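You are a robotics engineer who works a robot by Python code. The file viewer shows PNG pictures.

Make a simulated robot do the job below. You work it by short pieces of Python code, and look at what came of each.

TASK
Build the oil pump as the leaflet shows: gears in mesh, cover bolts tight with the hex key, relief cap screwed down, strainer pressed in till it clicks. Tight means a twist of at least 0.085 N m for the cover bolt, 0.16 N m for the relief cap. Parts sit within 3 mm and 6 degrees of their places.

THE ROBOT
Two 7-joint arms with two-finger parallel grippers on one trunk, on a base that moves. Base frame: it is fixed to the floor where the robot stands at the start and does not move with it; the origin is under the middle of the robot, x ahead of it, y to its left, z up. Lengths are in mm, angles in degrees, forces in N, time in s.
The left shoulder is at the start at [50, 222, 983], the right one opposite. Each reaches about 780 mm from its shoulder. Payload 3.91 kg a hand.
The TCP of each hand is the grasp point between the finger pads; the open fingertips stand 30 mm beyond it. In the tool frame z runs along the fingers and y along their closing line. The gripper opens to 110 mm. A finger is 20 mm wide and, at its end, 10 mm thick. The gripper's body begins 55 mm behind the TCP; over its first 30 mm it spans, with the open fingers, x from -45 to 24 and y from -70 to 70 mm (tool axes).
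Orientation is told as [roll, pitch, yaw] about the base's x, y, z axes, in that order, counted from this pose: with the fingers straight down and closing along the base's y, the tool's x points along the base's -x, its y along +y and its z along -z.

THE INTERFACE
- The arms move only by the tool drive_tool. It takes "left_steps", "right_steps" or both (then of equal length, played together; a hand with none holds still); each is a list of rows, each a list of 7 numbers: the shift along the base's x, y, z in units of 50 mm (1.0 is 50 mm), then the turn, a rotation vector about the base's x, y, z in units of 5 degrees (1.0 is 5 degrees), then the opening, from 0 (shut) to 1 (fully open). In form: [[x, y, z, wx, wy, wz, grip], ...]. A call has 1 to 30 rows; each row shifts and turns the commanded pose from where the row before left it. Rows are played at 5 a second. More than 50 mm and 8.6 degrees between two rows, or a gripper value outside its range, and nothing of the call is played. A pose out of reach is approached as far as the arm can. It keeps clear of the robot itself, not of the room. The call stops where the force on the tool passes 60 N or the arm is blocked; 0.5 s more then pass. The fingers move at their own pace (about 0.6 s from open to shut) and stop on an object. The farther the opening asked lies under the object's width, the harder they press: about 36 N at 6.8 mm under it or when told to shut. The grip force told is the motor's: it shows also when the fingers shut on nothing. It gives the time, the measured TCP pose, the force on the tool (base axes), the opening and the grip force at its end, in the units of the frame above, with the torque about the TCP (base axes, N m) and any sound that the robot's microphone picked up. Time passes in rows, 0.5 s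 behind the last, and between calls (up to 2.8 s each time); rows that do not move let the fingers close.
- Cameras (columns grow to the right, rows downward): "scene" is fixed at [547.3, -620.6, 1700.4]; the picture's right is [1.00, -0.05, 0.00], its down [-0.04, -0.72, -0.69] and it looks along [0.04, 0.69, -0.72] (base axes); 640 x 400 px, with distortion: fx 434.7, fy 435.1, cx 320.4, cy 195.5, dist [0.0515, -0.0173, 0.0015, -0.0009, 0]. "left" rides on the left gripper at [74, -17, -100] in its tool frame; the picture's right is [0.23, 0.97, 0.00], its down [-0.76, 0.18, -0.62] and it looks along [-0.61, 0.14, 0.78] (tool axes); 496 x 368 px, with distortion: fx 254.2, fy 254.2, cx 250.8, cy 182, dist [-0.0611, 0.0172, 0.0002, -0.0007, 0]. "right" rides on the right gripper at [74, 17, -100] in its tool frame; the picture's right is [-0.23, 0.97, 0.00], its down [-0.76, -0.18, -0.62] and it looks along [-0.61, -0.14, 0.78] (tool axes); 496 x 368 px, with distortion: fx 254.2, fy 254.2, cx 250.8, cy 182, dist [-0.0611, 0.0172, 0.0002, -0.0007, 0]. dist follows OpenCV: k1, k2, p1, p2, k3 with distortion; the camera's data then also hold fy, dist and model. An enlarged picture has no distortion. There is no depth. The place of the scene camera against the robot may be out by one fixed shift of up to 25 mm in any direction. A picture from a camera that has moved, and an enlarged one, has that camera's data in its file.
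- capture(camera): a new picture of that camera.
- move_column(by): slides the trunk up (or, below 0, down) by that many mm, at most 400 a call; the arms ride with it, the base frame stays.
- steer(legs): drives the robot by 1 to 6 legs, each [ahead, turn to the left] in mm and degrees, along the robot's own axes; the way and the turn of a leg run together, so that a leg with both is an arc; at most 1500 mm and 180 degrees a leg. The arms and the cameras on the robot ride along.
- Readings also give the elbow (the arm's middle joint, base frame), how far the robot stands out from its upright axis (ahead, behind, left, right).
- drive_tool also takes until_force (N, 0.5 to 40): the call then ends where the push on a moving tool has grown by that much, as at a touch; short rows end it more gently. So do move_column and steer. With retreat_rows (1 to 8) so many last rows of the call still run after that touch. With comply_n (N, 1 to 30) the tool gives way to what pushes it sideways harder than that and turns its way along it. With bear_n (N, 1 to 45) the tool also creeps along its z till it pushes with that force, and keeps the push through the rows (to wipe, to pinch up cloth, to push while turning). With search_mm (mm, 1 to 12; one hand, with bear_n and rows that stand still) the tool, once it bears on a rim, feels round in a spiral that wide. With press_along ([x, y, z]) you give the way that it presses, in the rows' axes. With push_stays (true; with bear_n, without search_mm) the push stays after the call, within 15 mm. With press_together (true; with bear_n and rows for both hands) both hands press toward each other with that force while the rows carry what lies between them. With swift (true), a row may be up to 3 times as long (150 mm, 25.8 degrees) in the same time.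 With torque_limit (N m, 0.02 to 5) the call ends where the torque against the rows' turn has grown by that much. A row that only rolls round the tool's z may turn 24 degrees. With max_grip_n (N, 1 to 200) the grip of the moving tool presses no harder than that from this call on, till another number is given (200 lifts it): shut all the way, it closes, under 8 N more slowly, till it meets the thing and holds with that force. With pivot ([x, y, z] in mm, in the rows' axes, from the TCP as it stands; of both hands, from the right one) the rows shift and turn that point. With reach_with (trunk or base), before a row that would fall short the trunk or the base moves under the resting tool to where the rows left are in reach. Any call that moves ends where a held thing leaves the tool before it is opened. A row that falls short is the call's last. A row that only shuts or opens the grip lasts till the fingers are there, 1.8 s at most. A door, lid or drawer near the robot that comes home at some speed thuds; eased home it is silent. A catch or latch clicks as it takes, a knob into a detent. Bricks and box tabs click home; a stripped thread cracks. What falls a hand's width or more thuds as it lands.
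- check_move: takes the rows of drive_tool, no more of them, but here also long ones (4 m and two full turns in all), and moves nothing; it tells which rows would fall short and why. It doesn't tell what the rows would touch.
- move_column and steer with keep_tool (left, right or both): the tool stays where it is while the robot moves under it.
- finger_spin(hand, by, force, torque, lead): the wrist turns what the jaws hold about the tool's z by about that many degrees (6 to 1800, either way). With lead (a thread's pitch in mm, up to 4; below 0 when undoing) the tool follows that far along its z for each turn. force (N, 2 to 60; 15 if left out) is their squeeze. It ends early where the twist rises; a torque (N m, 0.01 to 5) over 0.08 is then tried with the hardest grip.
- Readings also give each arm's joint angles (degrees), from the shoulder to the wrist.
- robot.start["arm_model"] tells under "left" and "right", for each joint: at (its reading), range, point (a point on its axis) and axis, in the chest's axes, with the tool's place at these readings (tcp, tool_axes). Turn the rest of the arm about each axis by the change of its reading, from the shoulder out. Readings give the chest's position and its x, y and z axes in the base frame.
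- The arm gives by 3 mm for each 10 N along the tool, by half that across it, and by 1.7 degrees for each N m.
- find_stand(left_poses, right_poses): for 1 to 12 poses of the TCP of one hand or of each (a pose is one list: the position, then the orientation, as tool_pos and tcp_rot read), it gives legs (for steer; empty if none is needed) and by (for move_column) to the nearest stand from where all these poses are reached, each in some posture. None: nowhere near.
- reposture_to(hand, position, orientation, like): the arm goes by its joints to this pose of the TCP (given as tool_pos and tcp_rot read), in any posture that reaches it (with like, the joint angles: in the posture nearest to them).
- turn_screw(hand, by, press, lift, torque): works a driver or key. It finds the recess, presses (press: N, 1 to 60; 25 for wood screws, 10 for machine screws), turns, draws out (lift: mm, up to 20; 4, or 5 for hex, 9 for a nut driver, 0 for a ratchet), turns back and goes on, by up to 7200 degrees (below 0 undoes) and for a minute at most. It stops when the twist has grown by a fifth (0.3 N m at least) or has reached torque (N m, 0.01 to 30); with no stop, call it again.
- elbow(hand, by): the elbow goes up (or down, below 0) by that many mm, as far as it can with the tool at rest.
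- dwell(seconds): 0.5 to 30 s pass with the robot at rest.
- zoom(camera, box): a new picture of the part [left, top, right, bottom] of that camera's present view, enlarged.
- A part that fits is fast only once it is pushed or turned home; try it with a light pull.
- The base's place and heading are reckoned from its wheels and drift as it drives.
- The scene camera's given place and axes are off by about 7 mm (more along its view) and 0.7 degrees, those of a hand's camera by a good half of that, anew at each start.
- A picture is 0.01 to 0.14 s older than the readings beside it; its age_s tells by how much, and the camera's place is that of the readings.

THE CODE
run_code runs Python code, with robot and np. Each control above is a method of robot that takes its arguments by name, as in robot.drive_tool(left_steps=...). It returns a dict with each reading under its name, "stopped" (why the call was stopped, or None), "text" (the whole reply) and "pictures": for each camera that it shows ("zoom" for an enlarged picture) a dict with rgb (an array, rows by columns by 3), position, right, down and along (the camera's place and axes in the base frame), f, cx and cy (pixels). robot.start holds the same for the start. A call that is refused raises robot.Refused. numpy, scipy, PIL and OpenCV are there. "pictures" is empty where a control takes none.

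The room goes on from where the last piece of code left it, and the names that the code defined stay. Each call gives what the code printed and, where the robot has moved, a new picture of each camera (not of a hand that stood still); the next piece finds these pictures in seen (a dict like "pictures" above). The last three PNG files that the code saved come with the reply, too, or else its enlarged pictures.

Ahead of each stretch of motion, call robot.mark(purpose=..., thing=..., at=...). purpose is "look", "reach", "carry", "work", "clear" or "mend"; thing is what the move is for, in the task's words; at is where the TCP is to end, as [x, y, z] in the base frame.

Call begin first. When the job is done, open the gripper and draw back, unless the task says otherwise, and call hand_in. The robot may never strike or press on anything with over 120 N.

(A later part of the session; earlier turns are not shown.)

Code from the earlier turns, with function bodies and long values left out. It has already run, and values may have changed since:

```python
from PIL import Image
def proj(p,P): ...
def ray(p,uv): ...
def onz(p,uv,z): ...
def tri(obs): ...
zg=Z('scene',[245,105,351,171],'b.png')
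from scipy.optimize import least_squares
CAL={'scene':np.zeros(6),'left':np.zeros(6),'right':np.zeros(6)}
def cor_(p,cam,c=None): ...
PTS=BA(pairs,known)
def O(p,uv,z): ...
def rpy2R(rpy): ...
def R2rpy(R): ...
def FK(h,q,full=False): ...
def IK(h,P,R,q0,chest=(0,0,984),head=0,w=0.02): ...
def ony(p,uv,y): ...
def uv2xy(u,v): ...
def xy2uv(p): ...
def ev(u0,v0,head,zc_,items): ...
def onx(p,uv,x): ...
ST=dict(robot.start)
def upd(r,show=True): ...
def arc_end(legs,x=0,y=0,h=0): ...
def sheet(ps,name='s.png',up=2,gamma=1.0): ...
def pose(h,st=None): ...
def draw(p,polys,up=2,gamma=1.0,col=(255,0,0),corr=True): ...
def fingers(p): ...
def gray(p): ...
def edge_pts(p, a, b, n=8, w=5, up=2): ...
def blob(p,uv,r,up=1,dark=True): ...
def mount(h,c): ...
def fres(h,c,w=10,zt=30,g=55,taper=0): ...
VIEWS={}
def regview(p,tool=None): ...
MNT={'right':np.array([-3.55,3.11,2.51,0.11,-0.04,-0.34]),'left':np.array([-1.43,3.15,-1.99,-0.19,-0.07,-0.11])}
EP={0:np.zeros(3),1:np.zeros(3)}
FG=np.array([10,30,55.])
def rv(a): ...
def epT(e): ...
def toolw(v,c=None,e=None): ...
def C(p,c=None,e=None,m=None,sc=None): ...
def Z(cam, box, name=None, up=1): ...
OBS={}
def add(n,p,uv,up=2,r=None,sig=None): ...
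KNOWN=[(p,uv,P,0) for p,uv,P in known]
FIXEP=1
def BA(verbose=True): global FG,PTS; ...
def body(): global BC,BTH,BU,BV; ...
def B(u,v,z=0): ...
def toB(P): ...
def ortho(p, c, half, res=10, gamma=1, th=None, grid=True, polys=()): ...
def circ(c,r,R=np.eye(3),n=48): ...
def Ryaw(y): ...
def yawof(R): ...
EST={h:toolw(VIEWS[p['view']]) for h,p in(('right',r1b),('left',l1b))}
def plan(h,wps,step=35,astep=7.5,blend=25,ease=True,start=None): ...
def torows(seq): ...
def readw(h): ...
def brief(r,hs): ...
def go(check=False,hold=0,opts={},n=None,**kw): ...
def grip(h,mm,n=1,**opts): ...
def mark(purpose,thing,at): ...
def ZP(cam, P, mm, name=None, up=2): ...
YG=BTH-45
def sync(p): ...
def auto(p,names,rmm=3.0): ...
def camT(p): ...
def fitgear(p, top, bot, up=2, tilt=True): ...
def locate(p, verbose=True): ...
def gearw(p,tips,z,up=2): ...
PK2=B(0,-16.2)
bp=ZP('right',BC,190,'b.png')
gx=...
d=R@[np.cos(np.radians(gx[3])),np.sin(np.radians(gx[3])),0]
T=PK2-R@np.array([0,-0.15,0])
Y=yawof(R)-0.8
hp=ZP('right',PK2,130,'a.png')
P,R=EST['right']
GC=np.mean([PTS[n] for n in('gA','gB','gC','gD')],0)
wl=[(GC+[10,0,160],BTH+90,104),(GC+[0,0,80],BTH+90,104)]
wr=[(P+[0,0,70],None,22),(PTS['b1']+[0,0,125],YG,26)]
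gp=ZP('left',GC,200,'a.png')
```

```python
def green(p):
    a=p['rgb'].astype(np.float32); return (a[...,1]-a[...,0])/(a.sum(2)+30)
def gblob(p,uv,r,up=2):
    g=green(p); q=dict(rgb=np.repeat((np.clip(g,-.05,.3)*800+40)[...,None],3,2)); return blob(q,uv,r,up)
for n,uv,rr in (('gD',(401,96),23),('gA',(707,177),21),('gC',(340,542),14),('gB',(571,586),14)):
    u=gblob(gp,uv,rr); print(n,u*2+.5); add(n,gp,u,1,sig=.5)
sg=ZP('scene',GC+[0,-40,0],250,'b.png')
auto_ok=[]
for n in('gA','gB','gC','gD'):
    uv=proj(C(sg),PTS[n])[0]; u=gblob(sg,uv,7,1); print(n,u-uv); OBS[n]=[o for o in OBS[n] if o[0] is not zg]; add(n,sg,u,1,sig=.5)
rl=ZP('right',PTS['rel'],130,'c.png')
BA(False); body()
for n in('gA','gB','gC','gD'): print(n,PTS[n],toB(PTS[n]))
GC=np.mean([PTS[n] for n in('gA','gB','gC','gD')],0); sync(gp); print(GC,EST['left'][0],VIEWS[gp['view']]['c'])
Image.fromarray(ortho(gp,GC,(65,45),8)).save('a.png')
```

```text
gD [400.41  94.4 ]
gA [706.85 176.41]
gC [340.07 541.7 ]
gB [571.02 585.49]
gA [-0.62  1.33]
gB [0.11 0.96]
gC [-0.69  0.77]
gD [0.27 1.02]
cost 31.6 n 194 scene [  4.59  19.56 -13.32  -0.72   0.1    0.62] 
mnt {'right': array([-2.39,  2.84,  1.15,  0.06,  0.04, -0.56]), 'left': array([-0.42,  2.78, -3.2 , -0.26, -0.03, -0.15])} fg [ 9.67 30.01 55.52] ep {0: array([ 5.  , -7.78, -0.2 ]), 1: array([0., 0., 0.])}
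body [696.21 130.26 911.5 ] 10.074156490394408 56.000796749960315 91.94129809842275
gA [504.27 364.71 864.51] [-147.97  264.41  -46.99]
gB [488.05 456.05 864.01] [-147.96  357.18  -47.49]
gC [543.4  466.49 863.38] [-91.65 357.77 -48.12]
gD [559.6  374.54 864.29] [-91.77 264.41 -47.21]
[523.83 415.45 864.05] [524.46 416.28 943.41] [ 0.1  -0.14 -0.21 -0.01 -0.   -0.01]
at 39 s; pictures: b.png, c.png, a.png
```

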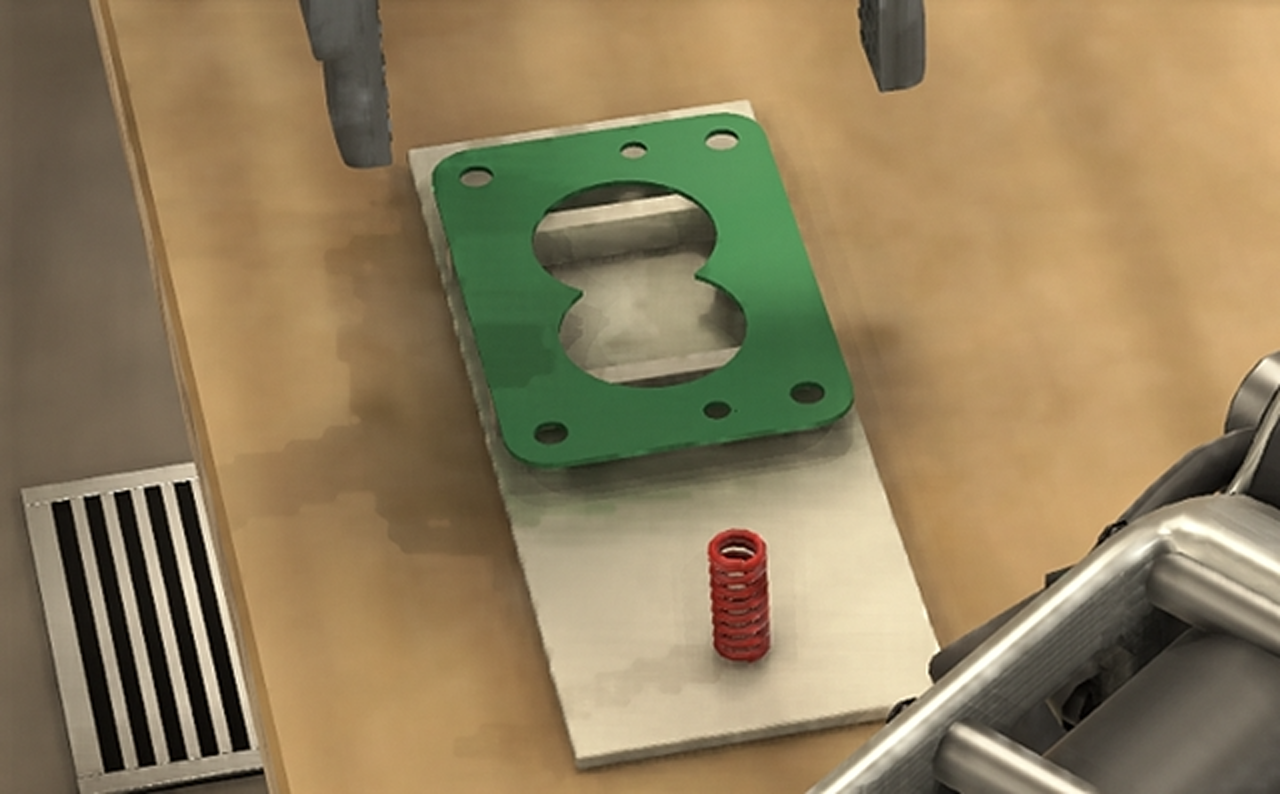

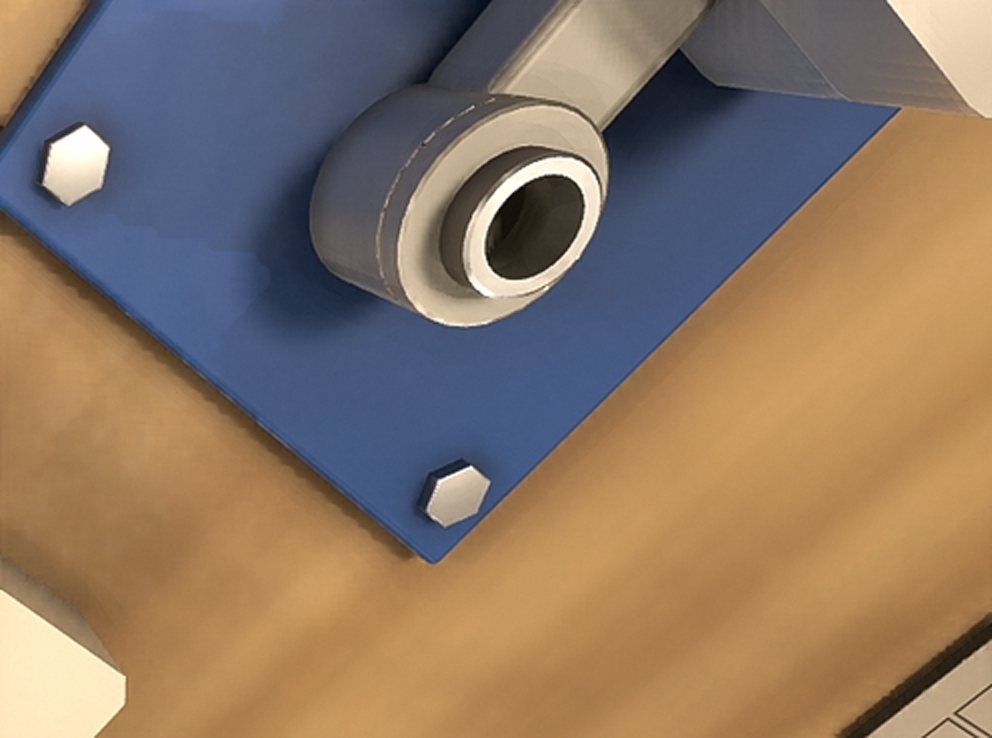

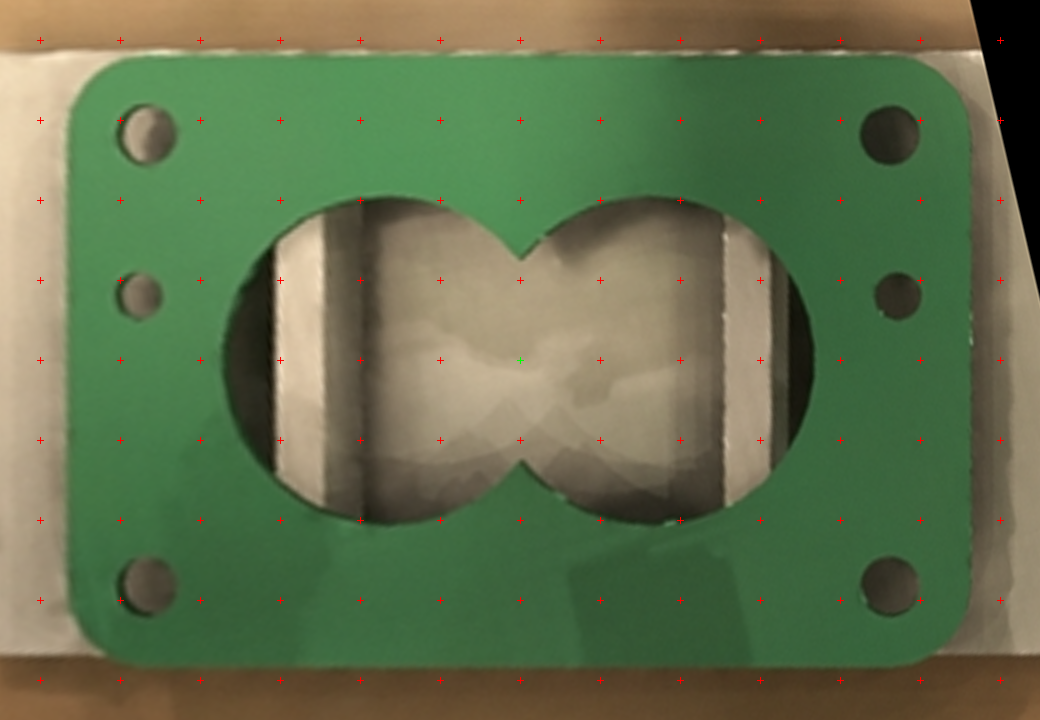

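```python
PAT=np.array([[-28,-46],[-28,46],[28,46],[28,-46.]])
QUADS=[(['hA','hB','hC','hD'],[0,1,2,3]),(['gA','gB','gC','gD'],[0,1,2,3]),(['cv2','cv3','cv1'],[0,1,3])]
def fitpat(X,M):
    a=X[:,:2]-X[:,:2].mean(0); b=M-M.mean(0); th=np.arctan2((b[:,0]*a[:,1]-b[:,1]*a[:,0]).sum(),(a*b).sum())
    R=np.array([[np.cos(th),-np.sin(th)],[np.sin(th),np.cos(th)]]); c=X[:,:2].mean(0)-R@M.mean(0)
    return np.r_[c,X[:,2].mean()],np.degrees(th),np.c_[a-b@R.T,X[:,2]-X[:,2].mean()]
def BA(verbose=True):
    global PTS,FG
    names=[n for n in OBS if len({'s' if o[0]['cam']=='scene' else o[0]['view'] for o in OBS[n]})>1]
    X0=np.array([PTS[n] if n in PTS else tri([(C(p),uv) for p,uv,s in OBS[n]])[0] for n in names])
    vk=list({o[0]['view'] for n in names for o in OBS[n] if o[0]['cam']!='scene'}); eps=[e for e in EP if e!=FIXEP]
    pics={id(o[0]):o[0] for n in names for o in OBS[n]}
    grp={i:[(j,o[1],o[2]) for j,n in enumerate(names) for o in OBS[n] if id(o[0])==i] for i in pics}
    grp={i:(np.array([a[0] for a in g]),np.array([a[1] for a in g]),np.array([a[2] for a in g])) for i,g in grp.items()}
    qd=[([names.index(n) for n in ns],PAT[ix]) for ns,ix in QUADS if all(n in names for n in ns)]
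    def unpack(x):
        sc=x[:6]; m={'left':x[6:12],'right':x[12:18]}; fg=x[18:21]; i=21
        e={FIXEP:EP[FIXEP]}
        for k in eps: e[k]=x[i:i+3]; i+=3
        c={}
        for k in vk: c[k]=x[i:i+6]; i+=6
        return sc,m,fg,e,c,x[i:].reshape(-1,3)
    cache={}
    def res(x):
        sc,m,fg,e,c,X=unpack(x); r=[]
        for i,p in pics.items():
            j,uv,sg=grp[i]
            key=(sc.tobytes() if p['cam']=='scene' else c[p['view']].tobytes()+e[p['ep']].tobytes()+m[p['cam']].tobytes())+X[j].tobytes()
            if cache.get(i,(None,))[0]!=key:
                q=C(p,sc=sc) if p['cam']=='scene' else C(p,c[p['view']],e[p['ep']],m[p['cam']])
                cache[i]=(key,((proj(q,X[j])-uv)/sg[:,None]).ravel())
            r.append(cache[i][1])
        for p,uv,P,ep in KNOWN:
            Re,te=epT(e[ep]); r.append((proj(C(p,sc=sc),Re@P+te)[0]-uv)/6)
        for j,M in qd: r.append(fitpat(X[j],M)[2].ravel()/.06)
        r.append(sc/[15,15,15,.6,.6,.6]); r.append((fg-[10,30,55])/[.3,.4,.4])
        for h in m: r.append(m[h]/[3,3,3,.3,.3,.3]); r.append(fres(h,m[h],*fg)/.25)
        for k in eps: r.append(e[k]/[10,10,1.5])
        for k in vk: r.append(c[k]/[.55,.55,.55,.06,.06,.06])
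        return np.concatenate(r)
    x0=np.concatenate([CAL['scene'],MNT['left'],MNT['right'],FG]+[EP[k] for k in eps]+[VIEWS[k]['c'] for k in vk]+[X0.ravel()])
    s=least_squares(res,x0,loss='soft_l1',f_scale=2,x_scale='jac',max_nfev=15,ftol=1e-5)
    sc,m,FG,e,c,X=unpack(s.x); CAL['scene']=sc; MNT.update(m); EP.update(e)
    for k in vk: VIEWS[k]['c']=c[k]
    PTS=dict(zip(names,X))
    print('cost',round(s.cost,1),'n',len(s.fun)-len(s.x),'scene',sc,'\nmnt',MNT,'fg',FG,'ep',EP)
    if verbose:
        for k in sorted(vk,key=lambda k:k[-1]): v=VIEWS[k]; print(k[0],k[-1],'c',v['c'],'tool-avg',v['Pt']-v['P'])
        for n in names: print(n,PTS[n],[round(float(np.linalg.norm(proj(C(p),PTS[n])[0]-uv)),1) for p,uv,s_ in OBS[n]])
add('rel',rl,(535,228)); add('pbA',rl,(77,166)); add('pbD',rl,(458,498))
BA(True); body()
GC,GTH,_=fitpat(np.array([PTS[n] for n in('gA','gB','gC','gD')]),PAT); sync(gp); print(GC,GTH,EST['left'][0])
P,R=EST['left']; g=ST['left_finger_gap']/2
Image.fromarray(draw(sg,[np.array([[10,s*g,0],[10,s*g,30],[-10,s*g,30],[-10,s*g,0]])@R.T+P for s in(-1,1)])).save('a.png')
```

```text
cost 33.6 n 233 scene [  4.38  20.02 -13.08  -0.68   0.11   0.61] 
mnt {'right': array([-2.24,  2.88,  0.81,  0.05,  0.02, -0.56]), 'left': array([-0.25,  2.81, -3.51, -0.24, -0.04, -0.14])} fg [ 9.74 30.   55.66] ep {0: array([ 5.36, -7.67, -0.27]), 1: array([0., 0., 0.])}
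left 0 c [ 0.    0.21 -0.36 -0.    0.01  0.01] tool-avg [-0.68  1.   -0.53]
right 1 c [-0.27 -0.22 -0.22 -0.02  0.03 -0.01] tool-avg [-0.74  1.09  0.03]
right 2 c [-0.15 -0.07  0.55  0.02 -0.01 -0.07] tool-avg [-0.68  0.41 -0.76]
left 3 c [ 0.31  0.03 -0.04  0.01 -0.02 -0.02] tool-avg [ 0.28 -0.03 -0.7 ]
right 4 c [ 0.2  -0.26 -0.23 -0.01 -0.01  0.02] tool-avg [-0.46 -0.56 -0.4 ]
right 6 c [ 0.23 -0.19  0.42 -0.02 -0.01  0.02] tool-avg [-0.14 -0.27 -0.06]
right 7 c [0.24 0.2  0.5  0.   0.   0.03] tool-avg [-0.41 -0.05  0.49]
right 8 c [-0.34  0.11 -0.11 -0.01  0.01  0.03] tool-avg [-0.3   0.    0.54]
right 10 c [-0.35  0.46  0.22 -0.    0.01 -0.  ] tool-avg [-0.01  0.11 -0.35]
left 12 c [ 0.03 -0.29 -0.5  -0.01  0.    0.  ] tool-avg [ 0.33 -0.03 -1.22]
right 13 c [-0.21  0.09 -0.08 -0.    0.01  0.01] tool-avg [-0.84 -0.09 -0.46]
hA [676.7   80.15 911.94] [0.1, 0.1, 0.0, 0.2, 0.1, 0.1]
hB [660.64 170.71 911.95] [0.2, 0.1, 0.1, 0.1, 0.1, 0.1]
hC [715.76 180.48 911.95] [0.2, 0.1, 0.0, 0.1, 0.2, 0.1]
hD [731.85  89.92 911.93] [0.2, 0.1, 0.1]
dP [695.78 177.86 918.95] [0.7, 1.5, 0.6, 0.0, 0.7, 0.7]
dM [712.06  85.28 919.46] [0.5, 1.0, 0.5]
rel [712.17  39.99 899.63] [0.8, 0.5, 0.9, 0.3]
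pbB [635.95 190.04 861.09] [0.1, 0.1]
pbD [765.34  21.63 861.47] [0.5, 0.3, 0.1, 0.0, 0.1]
fl1 [693.35 146.39 887.79] [1.4, 0.6, 0.4, 0.2]
pbC [731.72 206.65 863.07] [0.3, 0.3, 0.3, 0.6, 0.5]
fl2 [698.65 114.26 888.13] [0.0, 0.0]
pbA [668.68   4.77 861.49] [1.3, 0.6, 0.6, 0.2, 0.3]
b1 [642.63 -82.1  894.85] [0.3, 0.7, 0.2, 0.2]
b2 [ 650.92 -129.18  894.62] [0.1, 0.1, 0.1, 0.0]
b3 [ 659.14 -176.46  894.71] [0.5, 0.2, 0.5, 1.2, 0.7]
g2 [ 733.78 -167.82  917.51] [0.6, 1.5, 0.7]
g1 [720.31 -93.75 917.7 ] [1.4, 0.5]
b4 [ 667.45 -223.6   894.33] [0.6, 0.3, 1.1, 0.7, 0.7]
cv1 [885.63 425.67 857.77] [0.0, 0.0]
cv2 [883.53 481.64 857.77] [0.1, 0.1]
cv3 [975.46 485.08 857.76] [0.1, 0.2]
cvboss [931.19 431.93 871.98] [0.0, 0.0]
gA [504.45 364.4  865.34] [0.7, 0.1, 0.2]
gB [488.37 454.99 865.34] [0.4, 0.2, 0.1]
gC [543.5  464.78 865.34] [0.5, 0.4, 0.1]
gD [559.6  374.17 865.33] [0.3, 0.2, 0.4]
keytip [590.01  64.99 851.95] [0.1, 0.1]
pl [ 677.39 -278.78  910.81] [0.3, 0.2, 0.1, 0.5]
g1f [720.75 -93.94 905.3 ] [0.1, 0.1, 0.7]
body [696.23 130.32 911.94] 10.061286474424096 55.99620221988124 91.9789269166201
[523.98 414.59 865.34] 10.068033150907006 [524.4  416.14 943.13]
at 39 s; pictures: a.png
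```

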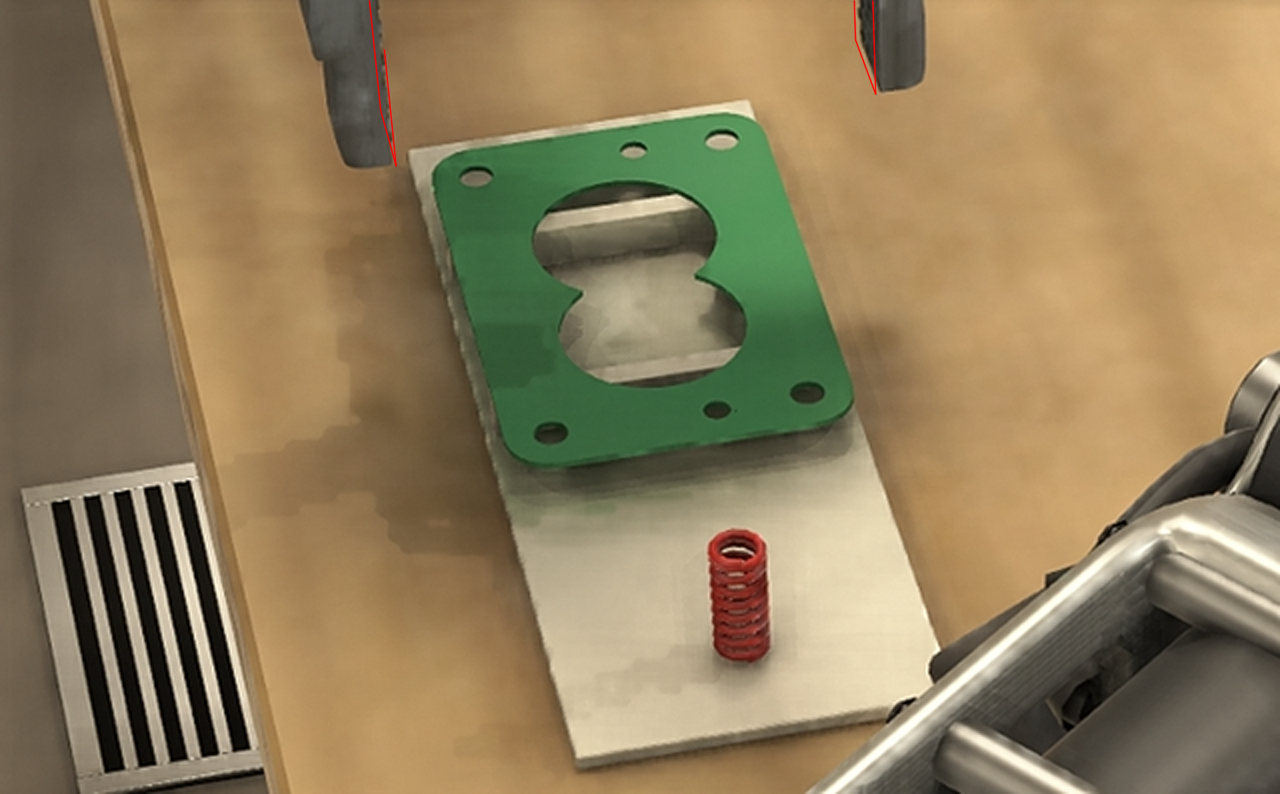

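```python
mark('reach','gasket',GC+[0,0,26]); go(left=[(GC+[0,0,50],GTH+90,92),(GC+[0,0,26.2],GTH+90,88)],step=16,blend=8)
grip('left',66,max_grip_n=12)
hp=ZP('left',GC,170,'a.png'); sg2=ZP('scene',GC,160,'b.png')
```

```text
t 40.5 stopped: None
  | left joints allow a turn about the tool's z of: [180.0, -170.0]
  left read [524.3 414.3 888.8] B [-119.68  309.65  -23.14] rpy [ 0.2  0.  99.9] read-est [ 0.32 -0.29 -2.74] gap 87.9 gf 0.0
     F [0.0, 0.3, 0.9] None T [-0.03, -0.04, 0.02] q [100.0, 48.0, -125.7, 139.2, -107.7, 66.7, 7.1]
t 41.8 stopped: None
  | left joints allow a turn about the tool's z of: [180.0, -170.0]
  left read [524.5 414.1 889.2] B [-119.52  309.42  -22.74] rpy [ 0.2  0.  99.9] read-est [ 0.52 -0.49 -2.34] gap 75.5 gf 10.1
     F [0.5, 0.0, 0.0] [0.05, -0.38, 0.32] T [0.03, 0.02, 0.03] q [100.1, 48.0, -125.7, 139.2, -107.6, 66.7, 7.1]
at 42 s; pictures: scene, left, a.png, b.png
```

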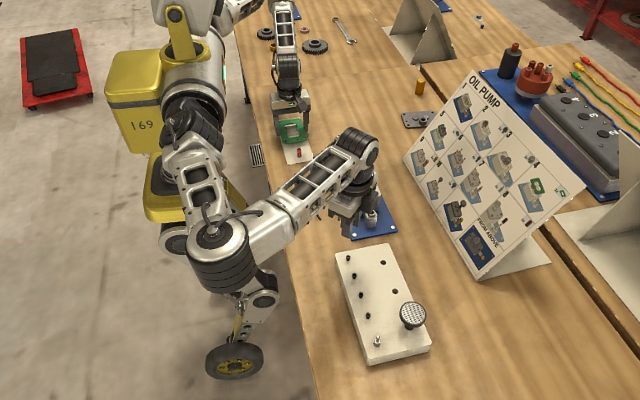

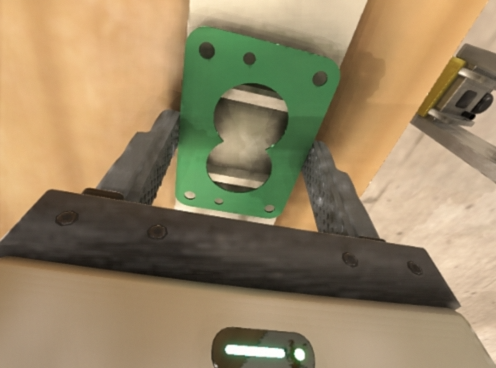

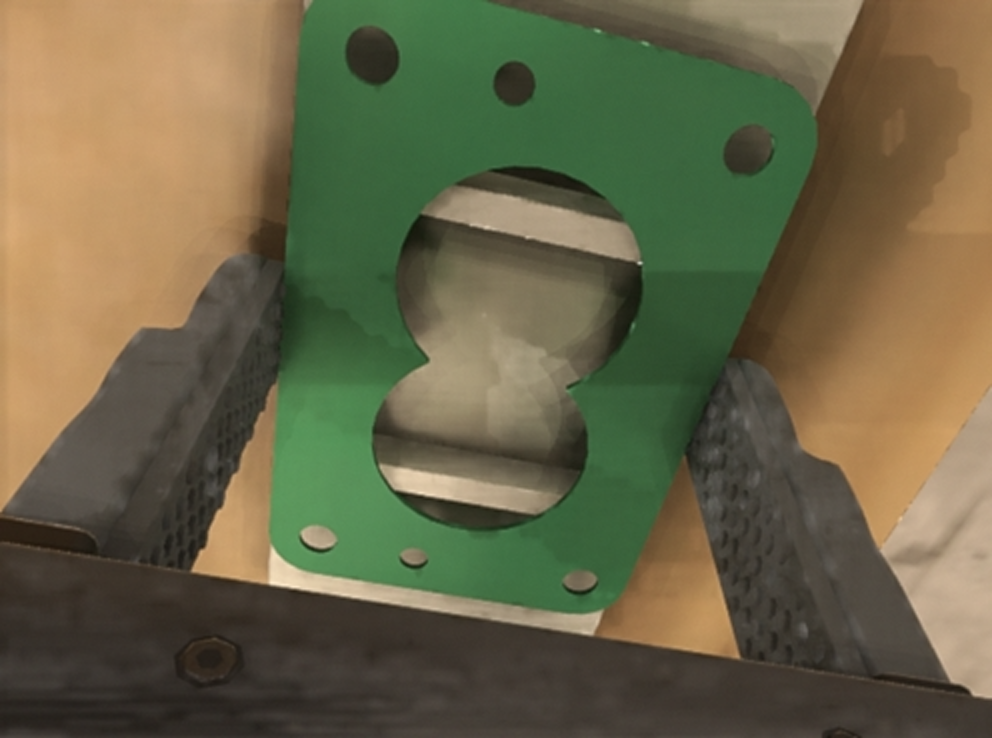

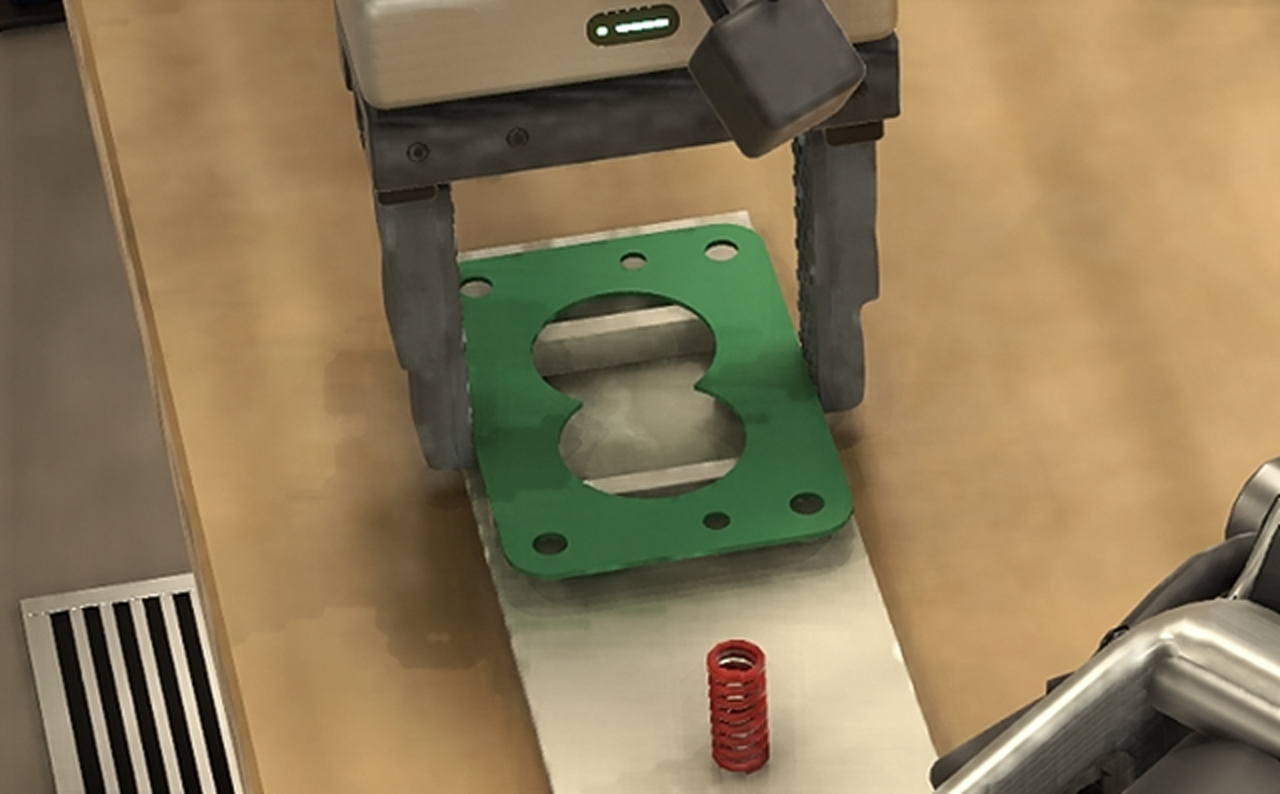

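```python
def fitplate(p,obs,x0,tilt=1.0):
    # plate frame (u,v,z up) in the tool frame; obs: list of (model xyz, uv)
    q=camT(p); R0=np.array([[0,-1,0],[-1,0,0],[0,0,-1.]])  # tool yaw = plate yaw + 90
    M=np.array([o[0] for o in obs],float); U=np.array([o[1] for o in obs])
    def res(x): return np.r_[((proj(q,M@(rv(x[3:])@R0).T+x[:3])-U)/.4).ravel(),x[3:5]/tilt]
    s=least_squares(res,np.r_[x0,0,0,0]); print('plate in tool',s.x,'rms',np.sqrt(np.mean(s.fun**2))); return s.x[:3],rv(s.x[3:])@R0
ob=[((28,-46,0),gblob(hp,(372,55),28)),((-28,-46,0),gblob(hp,(748,150),25)),((28,46,0),gblob(hp,(318,538),15)),((-28,46,0),gblob(hp,(580,581),14))]
gt,gR=fitplate(hp,ob,[0,0,25])
for uv,rr in(((514,83),21),((414,557),11)):
    q=camT(hp); d=ray(q,gblob(hp,uv,rr)); n=gR[:,2]; X=q['position']+d*((gt-q['position'])@n)/(d@n); print(gR.T@(X-gt))
print(toB(PTS['dP']),toB(PTS['dM']))
v=VIEWS[hp['view']]; print(v['Pt'],v['Pc'])
```

```text
plate in tool [-0.53 -0.05 25.46  0.11  0.07 -0.02] rms 0.06021236071926081
[  7.92 -46.88   0.  ]
[ 8.06 47.03  0.  ]
[ 7.86 46.89  7.01] [  7.71 -47.11   7.52]
[524.5 414.1 889.2] [523.24 413.69 892.23]
at 42 s; pictures: none, as the robot has not moved
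```

```python
P,R=EST['left']
wl=[(P+[0,0,115],),(B(0,30,85),BTH+90),(B(0,0,52),BTH+90)]
go(left=wl,blend=45,step=30,check=True)
mark('carry','gasket',B(0,0,29)); go(left=wl,blend=45,step=30)
hp=ZP('left',B(0,-15,0),240,'a.png')
```

```text
16 rows: every row is in reach
t 45.4 stopped: None
  | left joints allow a turn about the tool's z of: [160.0, -190.0]
  left read [696.4 130.8 962.1] B [ 0.25  0.45 50.16] rpy [ 0.2  0.  99.9] read-est [ 0.17  0.48 -1.84] gap 75.2 gf 10.2
     F [0.7, 0.6, -0.7] None T [0.0, 0.0, -0.01] q [99.4, -11.8, -106.3, 69.7, -74.6, 76.5, -7.3]
at 45 s; pictures: scene, left, a.png
```

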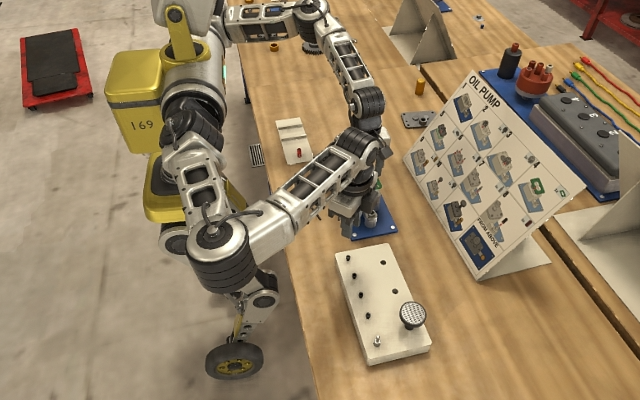

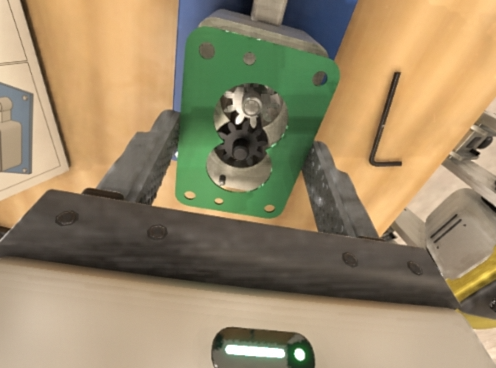

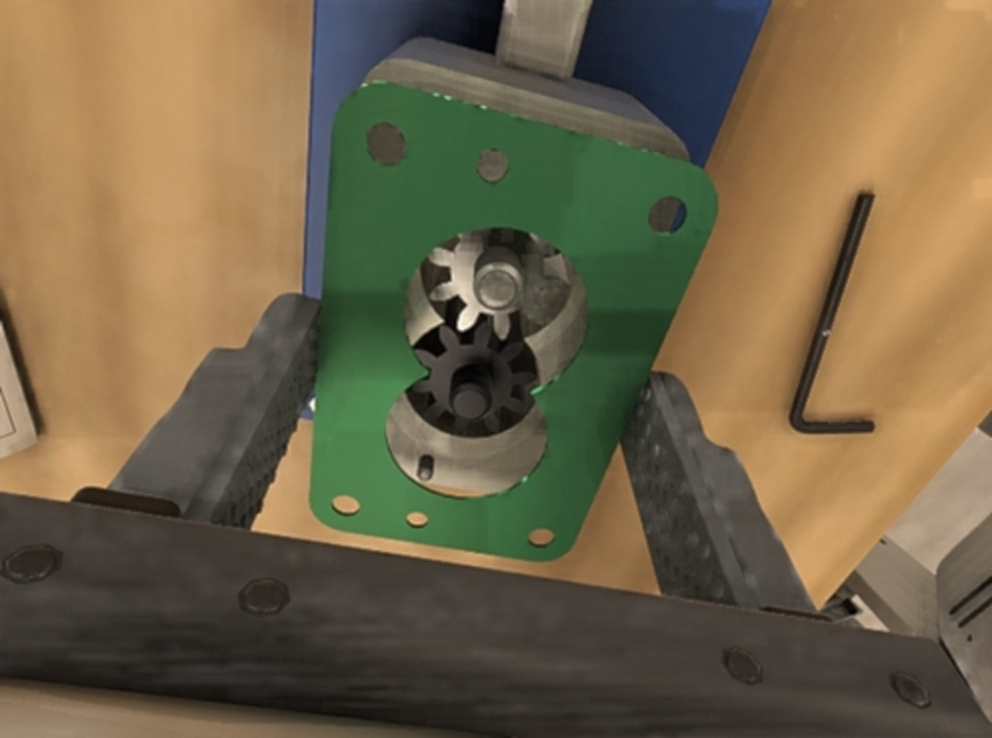

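```python
def rrect(z,hu=38,hv=56,r=10):
    pts=[]
    for su,sv,a0 in((1,1,0),(-1,1,90),(-1,-1,180),(1,-1,270)):
        for a in np.radians(np.linspace(a0,a0+90,10)): pts.append([su*(hu-r)+r*np.cos(a),sv*(hv-r)+r*np.sin(a),z])
    return np.array(pts+pts[:1])
def Bm(M): M=np.atleast_2d(M); return BC+M[:,:1]*BU+M[:,1:2]*BV+M[:,2:3]*[0,0,1]
def bodypolys(): return [Bm(rrect(0)),Bm(rrect(-24)),circ(B(0,16.2,11.7),4.6),circ(B(0,-16.2,11.7),4.6),circ(B(0,16.2),19.6),circ(B(0,-16.2),19.6),circ(B(8,47),2.5),circ(B(8,47,7.3),1.4),circ(B(8,-47,7.3),1.4)]
h1=ZP('left',B(0,10,0),100); h2=ZP('left',B(0,-50,0),110); h3=ZP('left',B(-125,0,-60),150,'c.png')
Image.fromarray(draw(h1,bodypolys(),gamma=.7)).save('a.png');Image.fromarray(draw(h2,bodypolys(),gamma=.7)).save('b.png')
v=VIEWS[h1['view']]; print(toB(v['Pt']),toB(v['Pc']),R2rpy(v['R']))
```

```text
[ 0.25  0.45 50.16] [-0.07  0.27 52.99] [ 0.06 -0.09 99.96]
at 45 s; pictures: c.png, a.png, b.png
```

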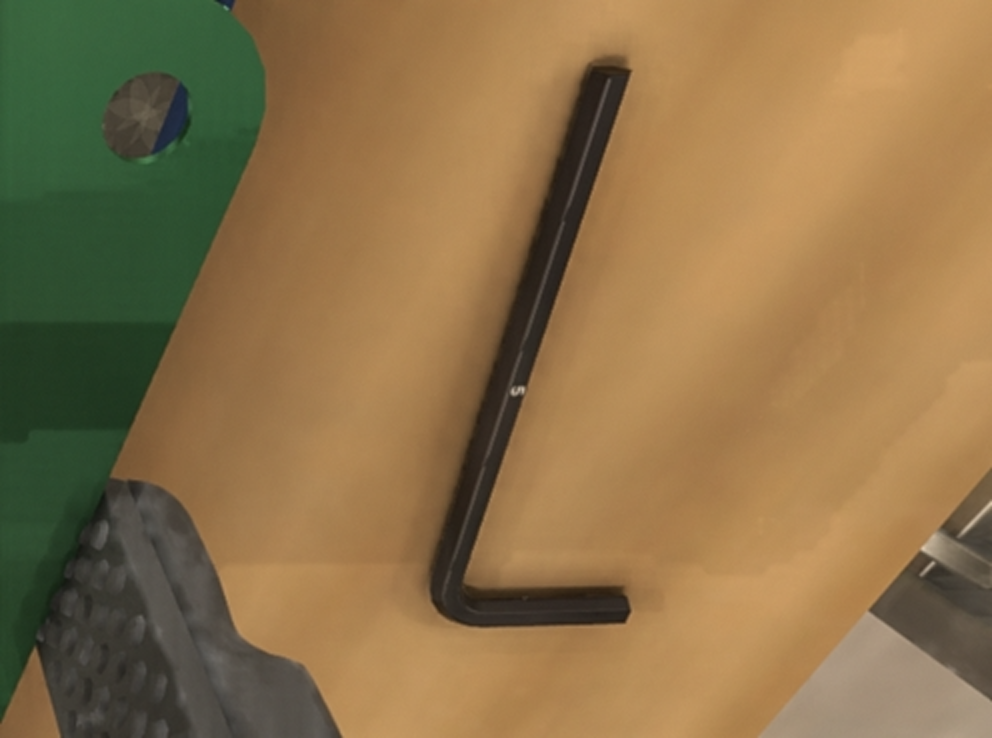

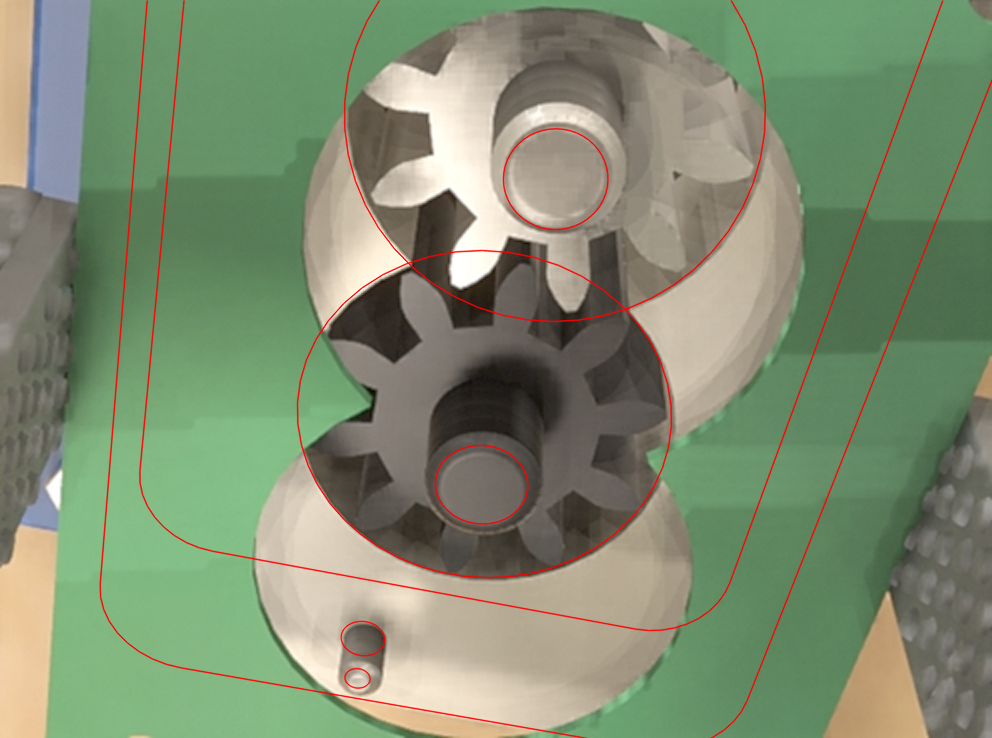

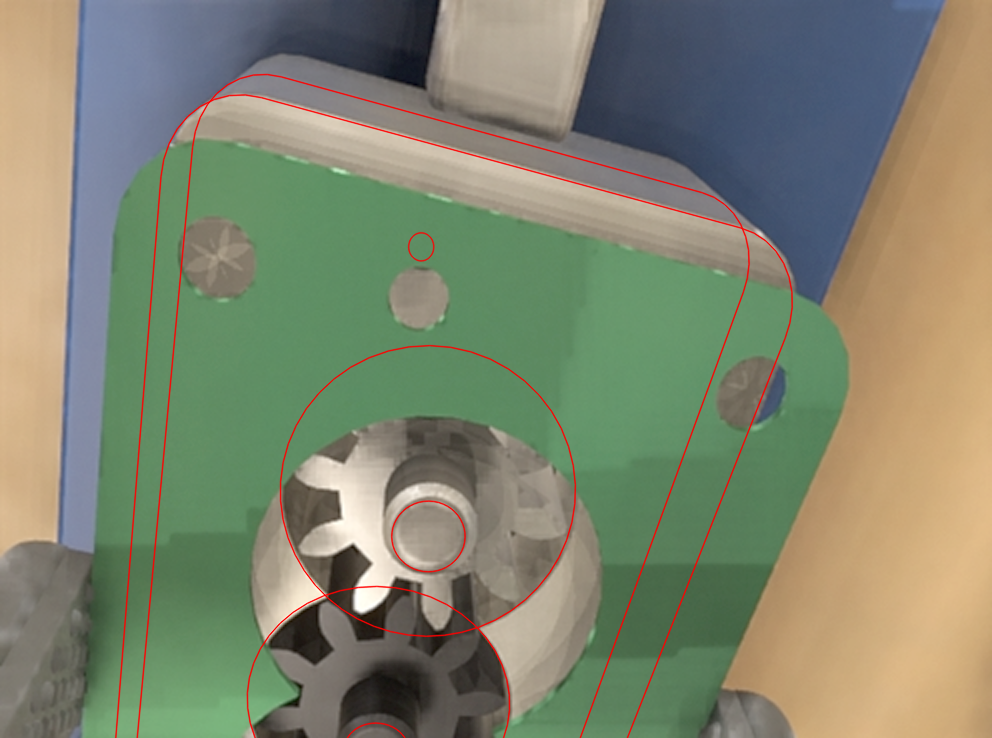

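```python
ob=[((28,-46,0),gblob(hp,(386,144),21)),((-28,-46,0),gblob(hp,(667,214),18)),((28,46,0),gblob(hp,(345,505),11)),((-28,46,0),gblob(hp,(541,537),10))]
gt,gR=fitplate(hp,ob,[0,0,25]); sync(h1)
Rb=np.stack([BU,BV,[0,0,1]],1); Rt=Rb@gR.T; Rt=Ryaw(yawof(Rt)); T=BC-Rt@np.r_[gt[:2],0]; print(toB(T),R2rpy(Rt))
mark('carry','gasket',T+[0,0,28])
go(left=[(T+[0,0,38],Rt)],step=7)
r=go(left=[(T+[0,0,27.2],)],step=2.5,ease=False,opts=dict(until_force=3))
hp=ZP('left',B(0,-12,0),190,'a.png')
```

```text
plate in tool [-0.78 -0.12 26.05  0.08 -0.25 -0.03] rms 0.1210547965970023
[-0.12 -0.78  0.  ] [  0.     0.   100.04]
t 46.5 stopped: None
  | left joints allow a turn about the tool's z of: [160.0, -190.0]
  left read [697.  129.7 948.8] B [ 0.65 -0.74 36.86] rpy [  0.1   0.1 100. ] read-est [ 0.75  0.17 -1.14] gap 75.2 gf 10.6
     F [-0.7, -0.3, 0.4] None T [0.0, -0.04, 0.03] q [97.9, -12.4, -107.3, 68.9, -75.6, 75.3, -7.3]
t 47.9 stopped: stopped in row 4 (left hand): the force on the tool changed by as much as was asked; the commanded pose now lies on the row's line, as far along as the tool got
  | left joints allow a turn about the tool's z of: [160.0, -190.0]
  | stopped in row 4 (left hand): the force on the tool changed by as much as was asked; the commanded pose now lies on the row's line, as far along as the tool got
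  left read [696.2 129.8 945.3] B [-0.12 -0.5  33.36] rpy [  0.1   0.1 100. ] read-est [-0.05  0.27  6.16] gap 75.2 gf 10.4
     F [-0.1, 0.0, -0.7] None T [0.02, 0.0, 0.01] q [97.5, -12.4, -107.6, 68.9, -75.8, 74.9, -7.2]
  est reset left
at 48 s; pictures: scene, left, a.png
```

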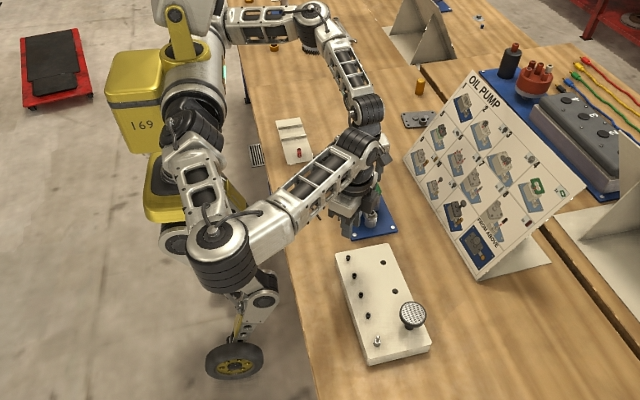

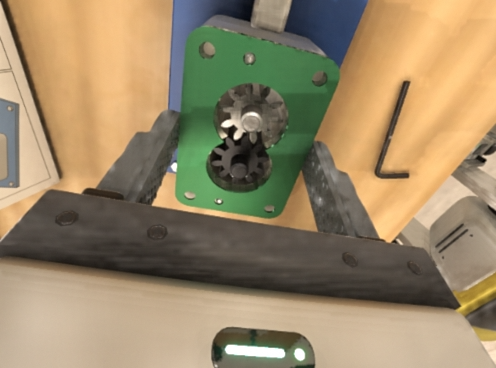

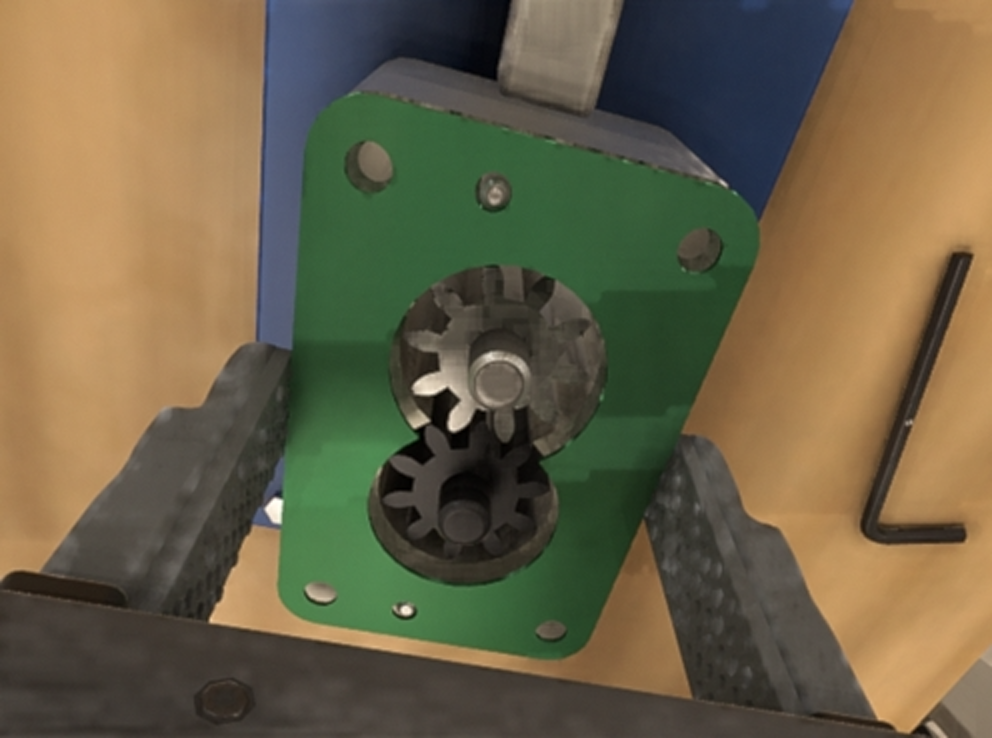

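```python
d1=ZP('left',B(8,-47,7),30); d2=ZP('left',B(8,47,7),30); sheet([d1,d2],'a.png',2,gamma=.8)
v=VIEWS[d1['view']]; print(toB(v['Pt']),toB(v['Pc']),R2rpy(v['R']))
ob=[((28,-46,0),gblob(hp,(369,166),26)),((-28,-46,0),gblob(hp,(699,250),22)),((28,46,0),gblob(hp,(320,592),14)),((-28,46,0),gblob(hp,(551,630),12))]
gt,gR=fitplate(hp,ob,[0,0,25])
```

```text
[-0.12 -0.5  33.36] [ 1.03 -0.99 33.82] [ -0.02   0.11 100.04]
plate in tool [-0.68 -0.02 25.78  0.29 -0.33  0.09] rms 0.16622918211998128
at 48 s; pictures: a.png
```

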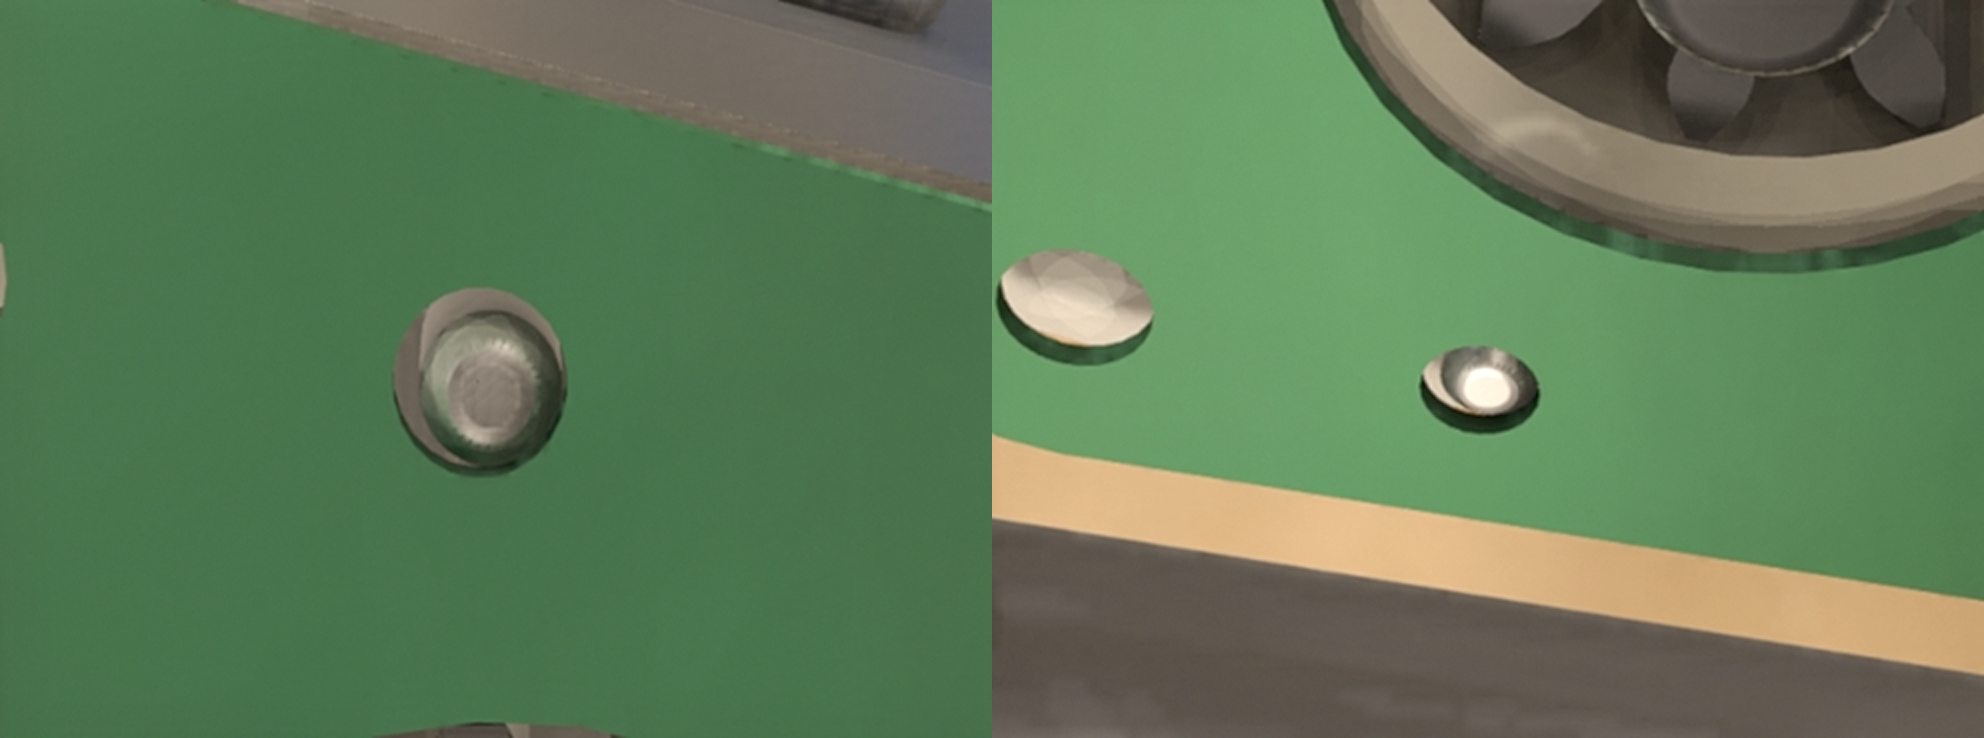

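```python
P,R=EST['left']; P=P-BU*0.42+BV*0.15
r=go(left=[(P+[0,0,-.3],),(P+[0,0,-6.5],)],step=1.5,blend=0,ease=False,opts=dict(until_force=4))
d1=ZP('left',B(8,-47,7),30); d2=ZP('left',B(8,47,7),30); sheet([d1,d2],'a.png',2,gamma=.8)
v=VIEWS[d1['view']]; print(toB(v['Pt']),toB(v['Pc']),R2rpy(v['R']))
```

```text
t 49.5 stopped: stopped in row 5 (left hand): the force on the tool changed by as much as was asked; the commanded pose now lies on the row's line, as far along as the tool got
  | left joints allow a turn about the tool's z of: [160.0, -190.0]
  | stopped in row 5 (left hand): the force on the tool changed by as much as was asked; the commanded pose now lies on the row's line, as far along as the tool got
  left read [696.1 129.7 941.2] B [-0.24 -0.58 29.26] rpy [  0.2   0.  100. ] read-est [ 0.34 -0.17  2.4 ] gap 75.2 gf 10.8
     F [0.3, 0.9, 0.8] None T [0.01, 0.02, 0.03] q [97.1, -12.5, -107.8, 68.8, -76.0, 74.7, -7.3]
  est reset left
[-0.24 -0.58 29.26] [-0.49 -1.49 31.15] [  0.02   0.01 100.05]
at 49 s; pictures: scene, a.png
```

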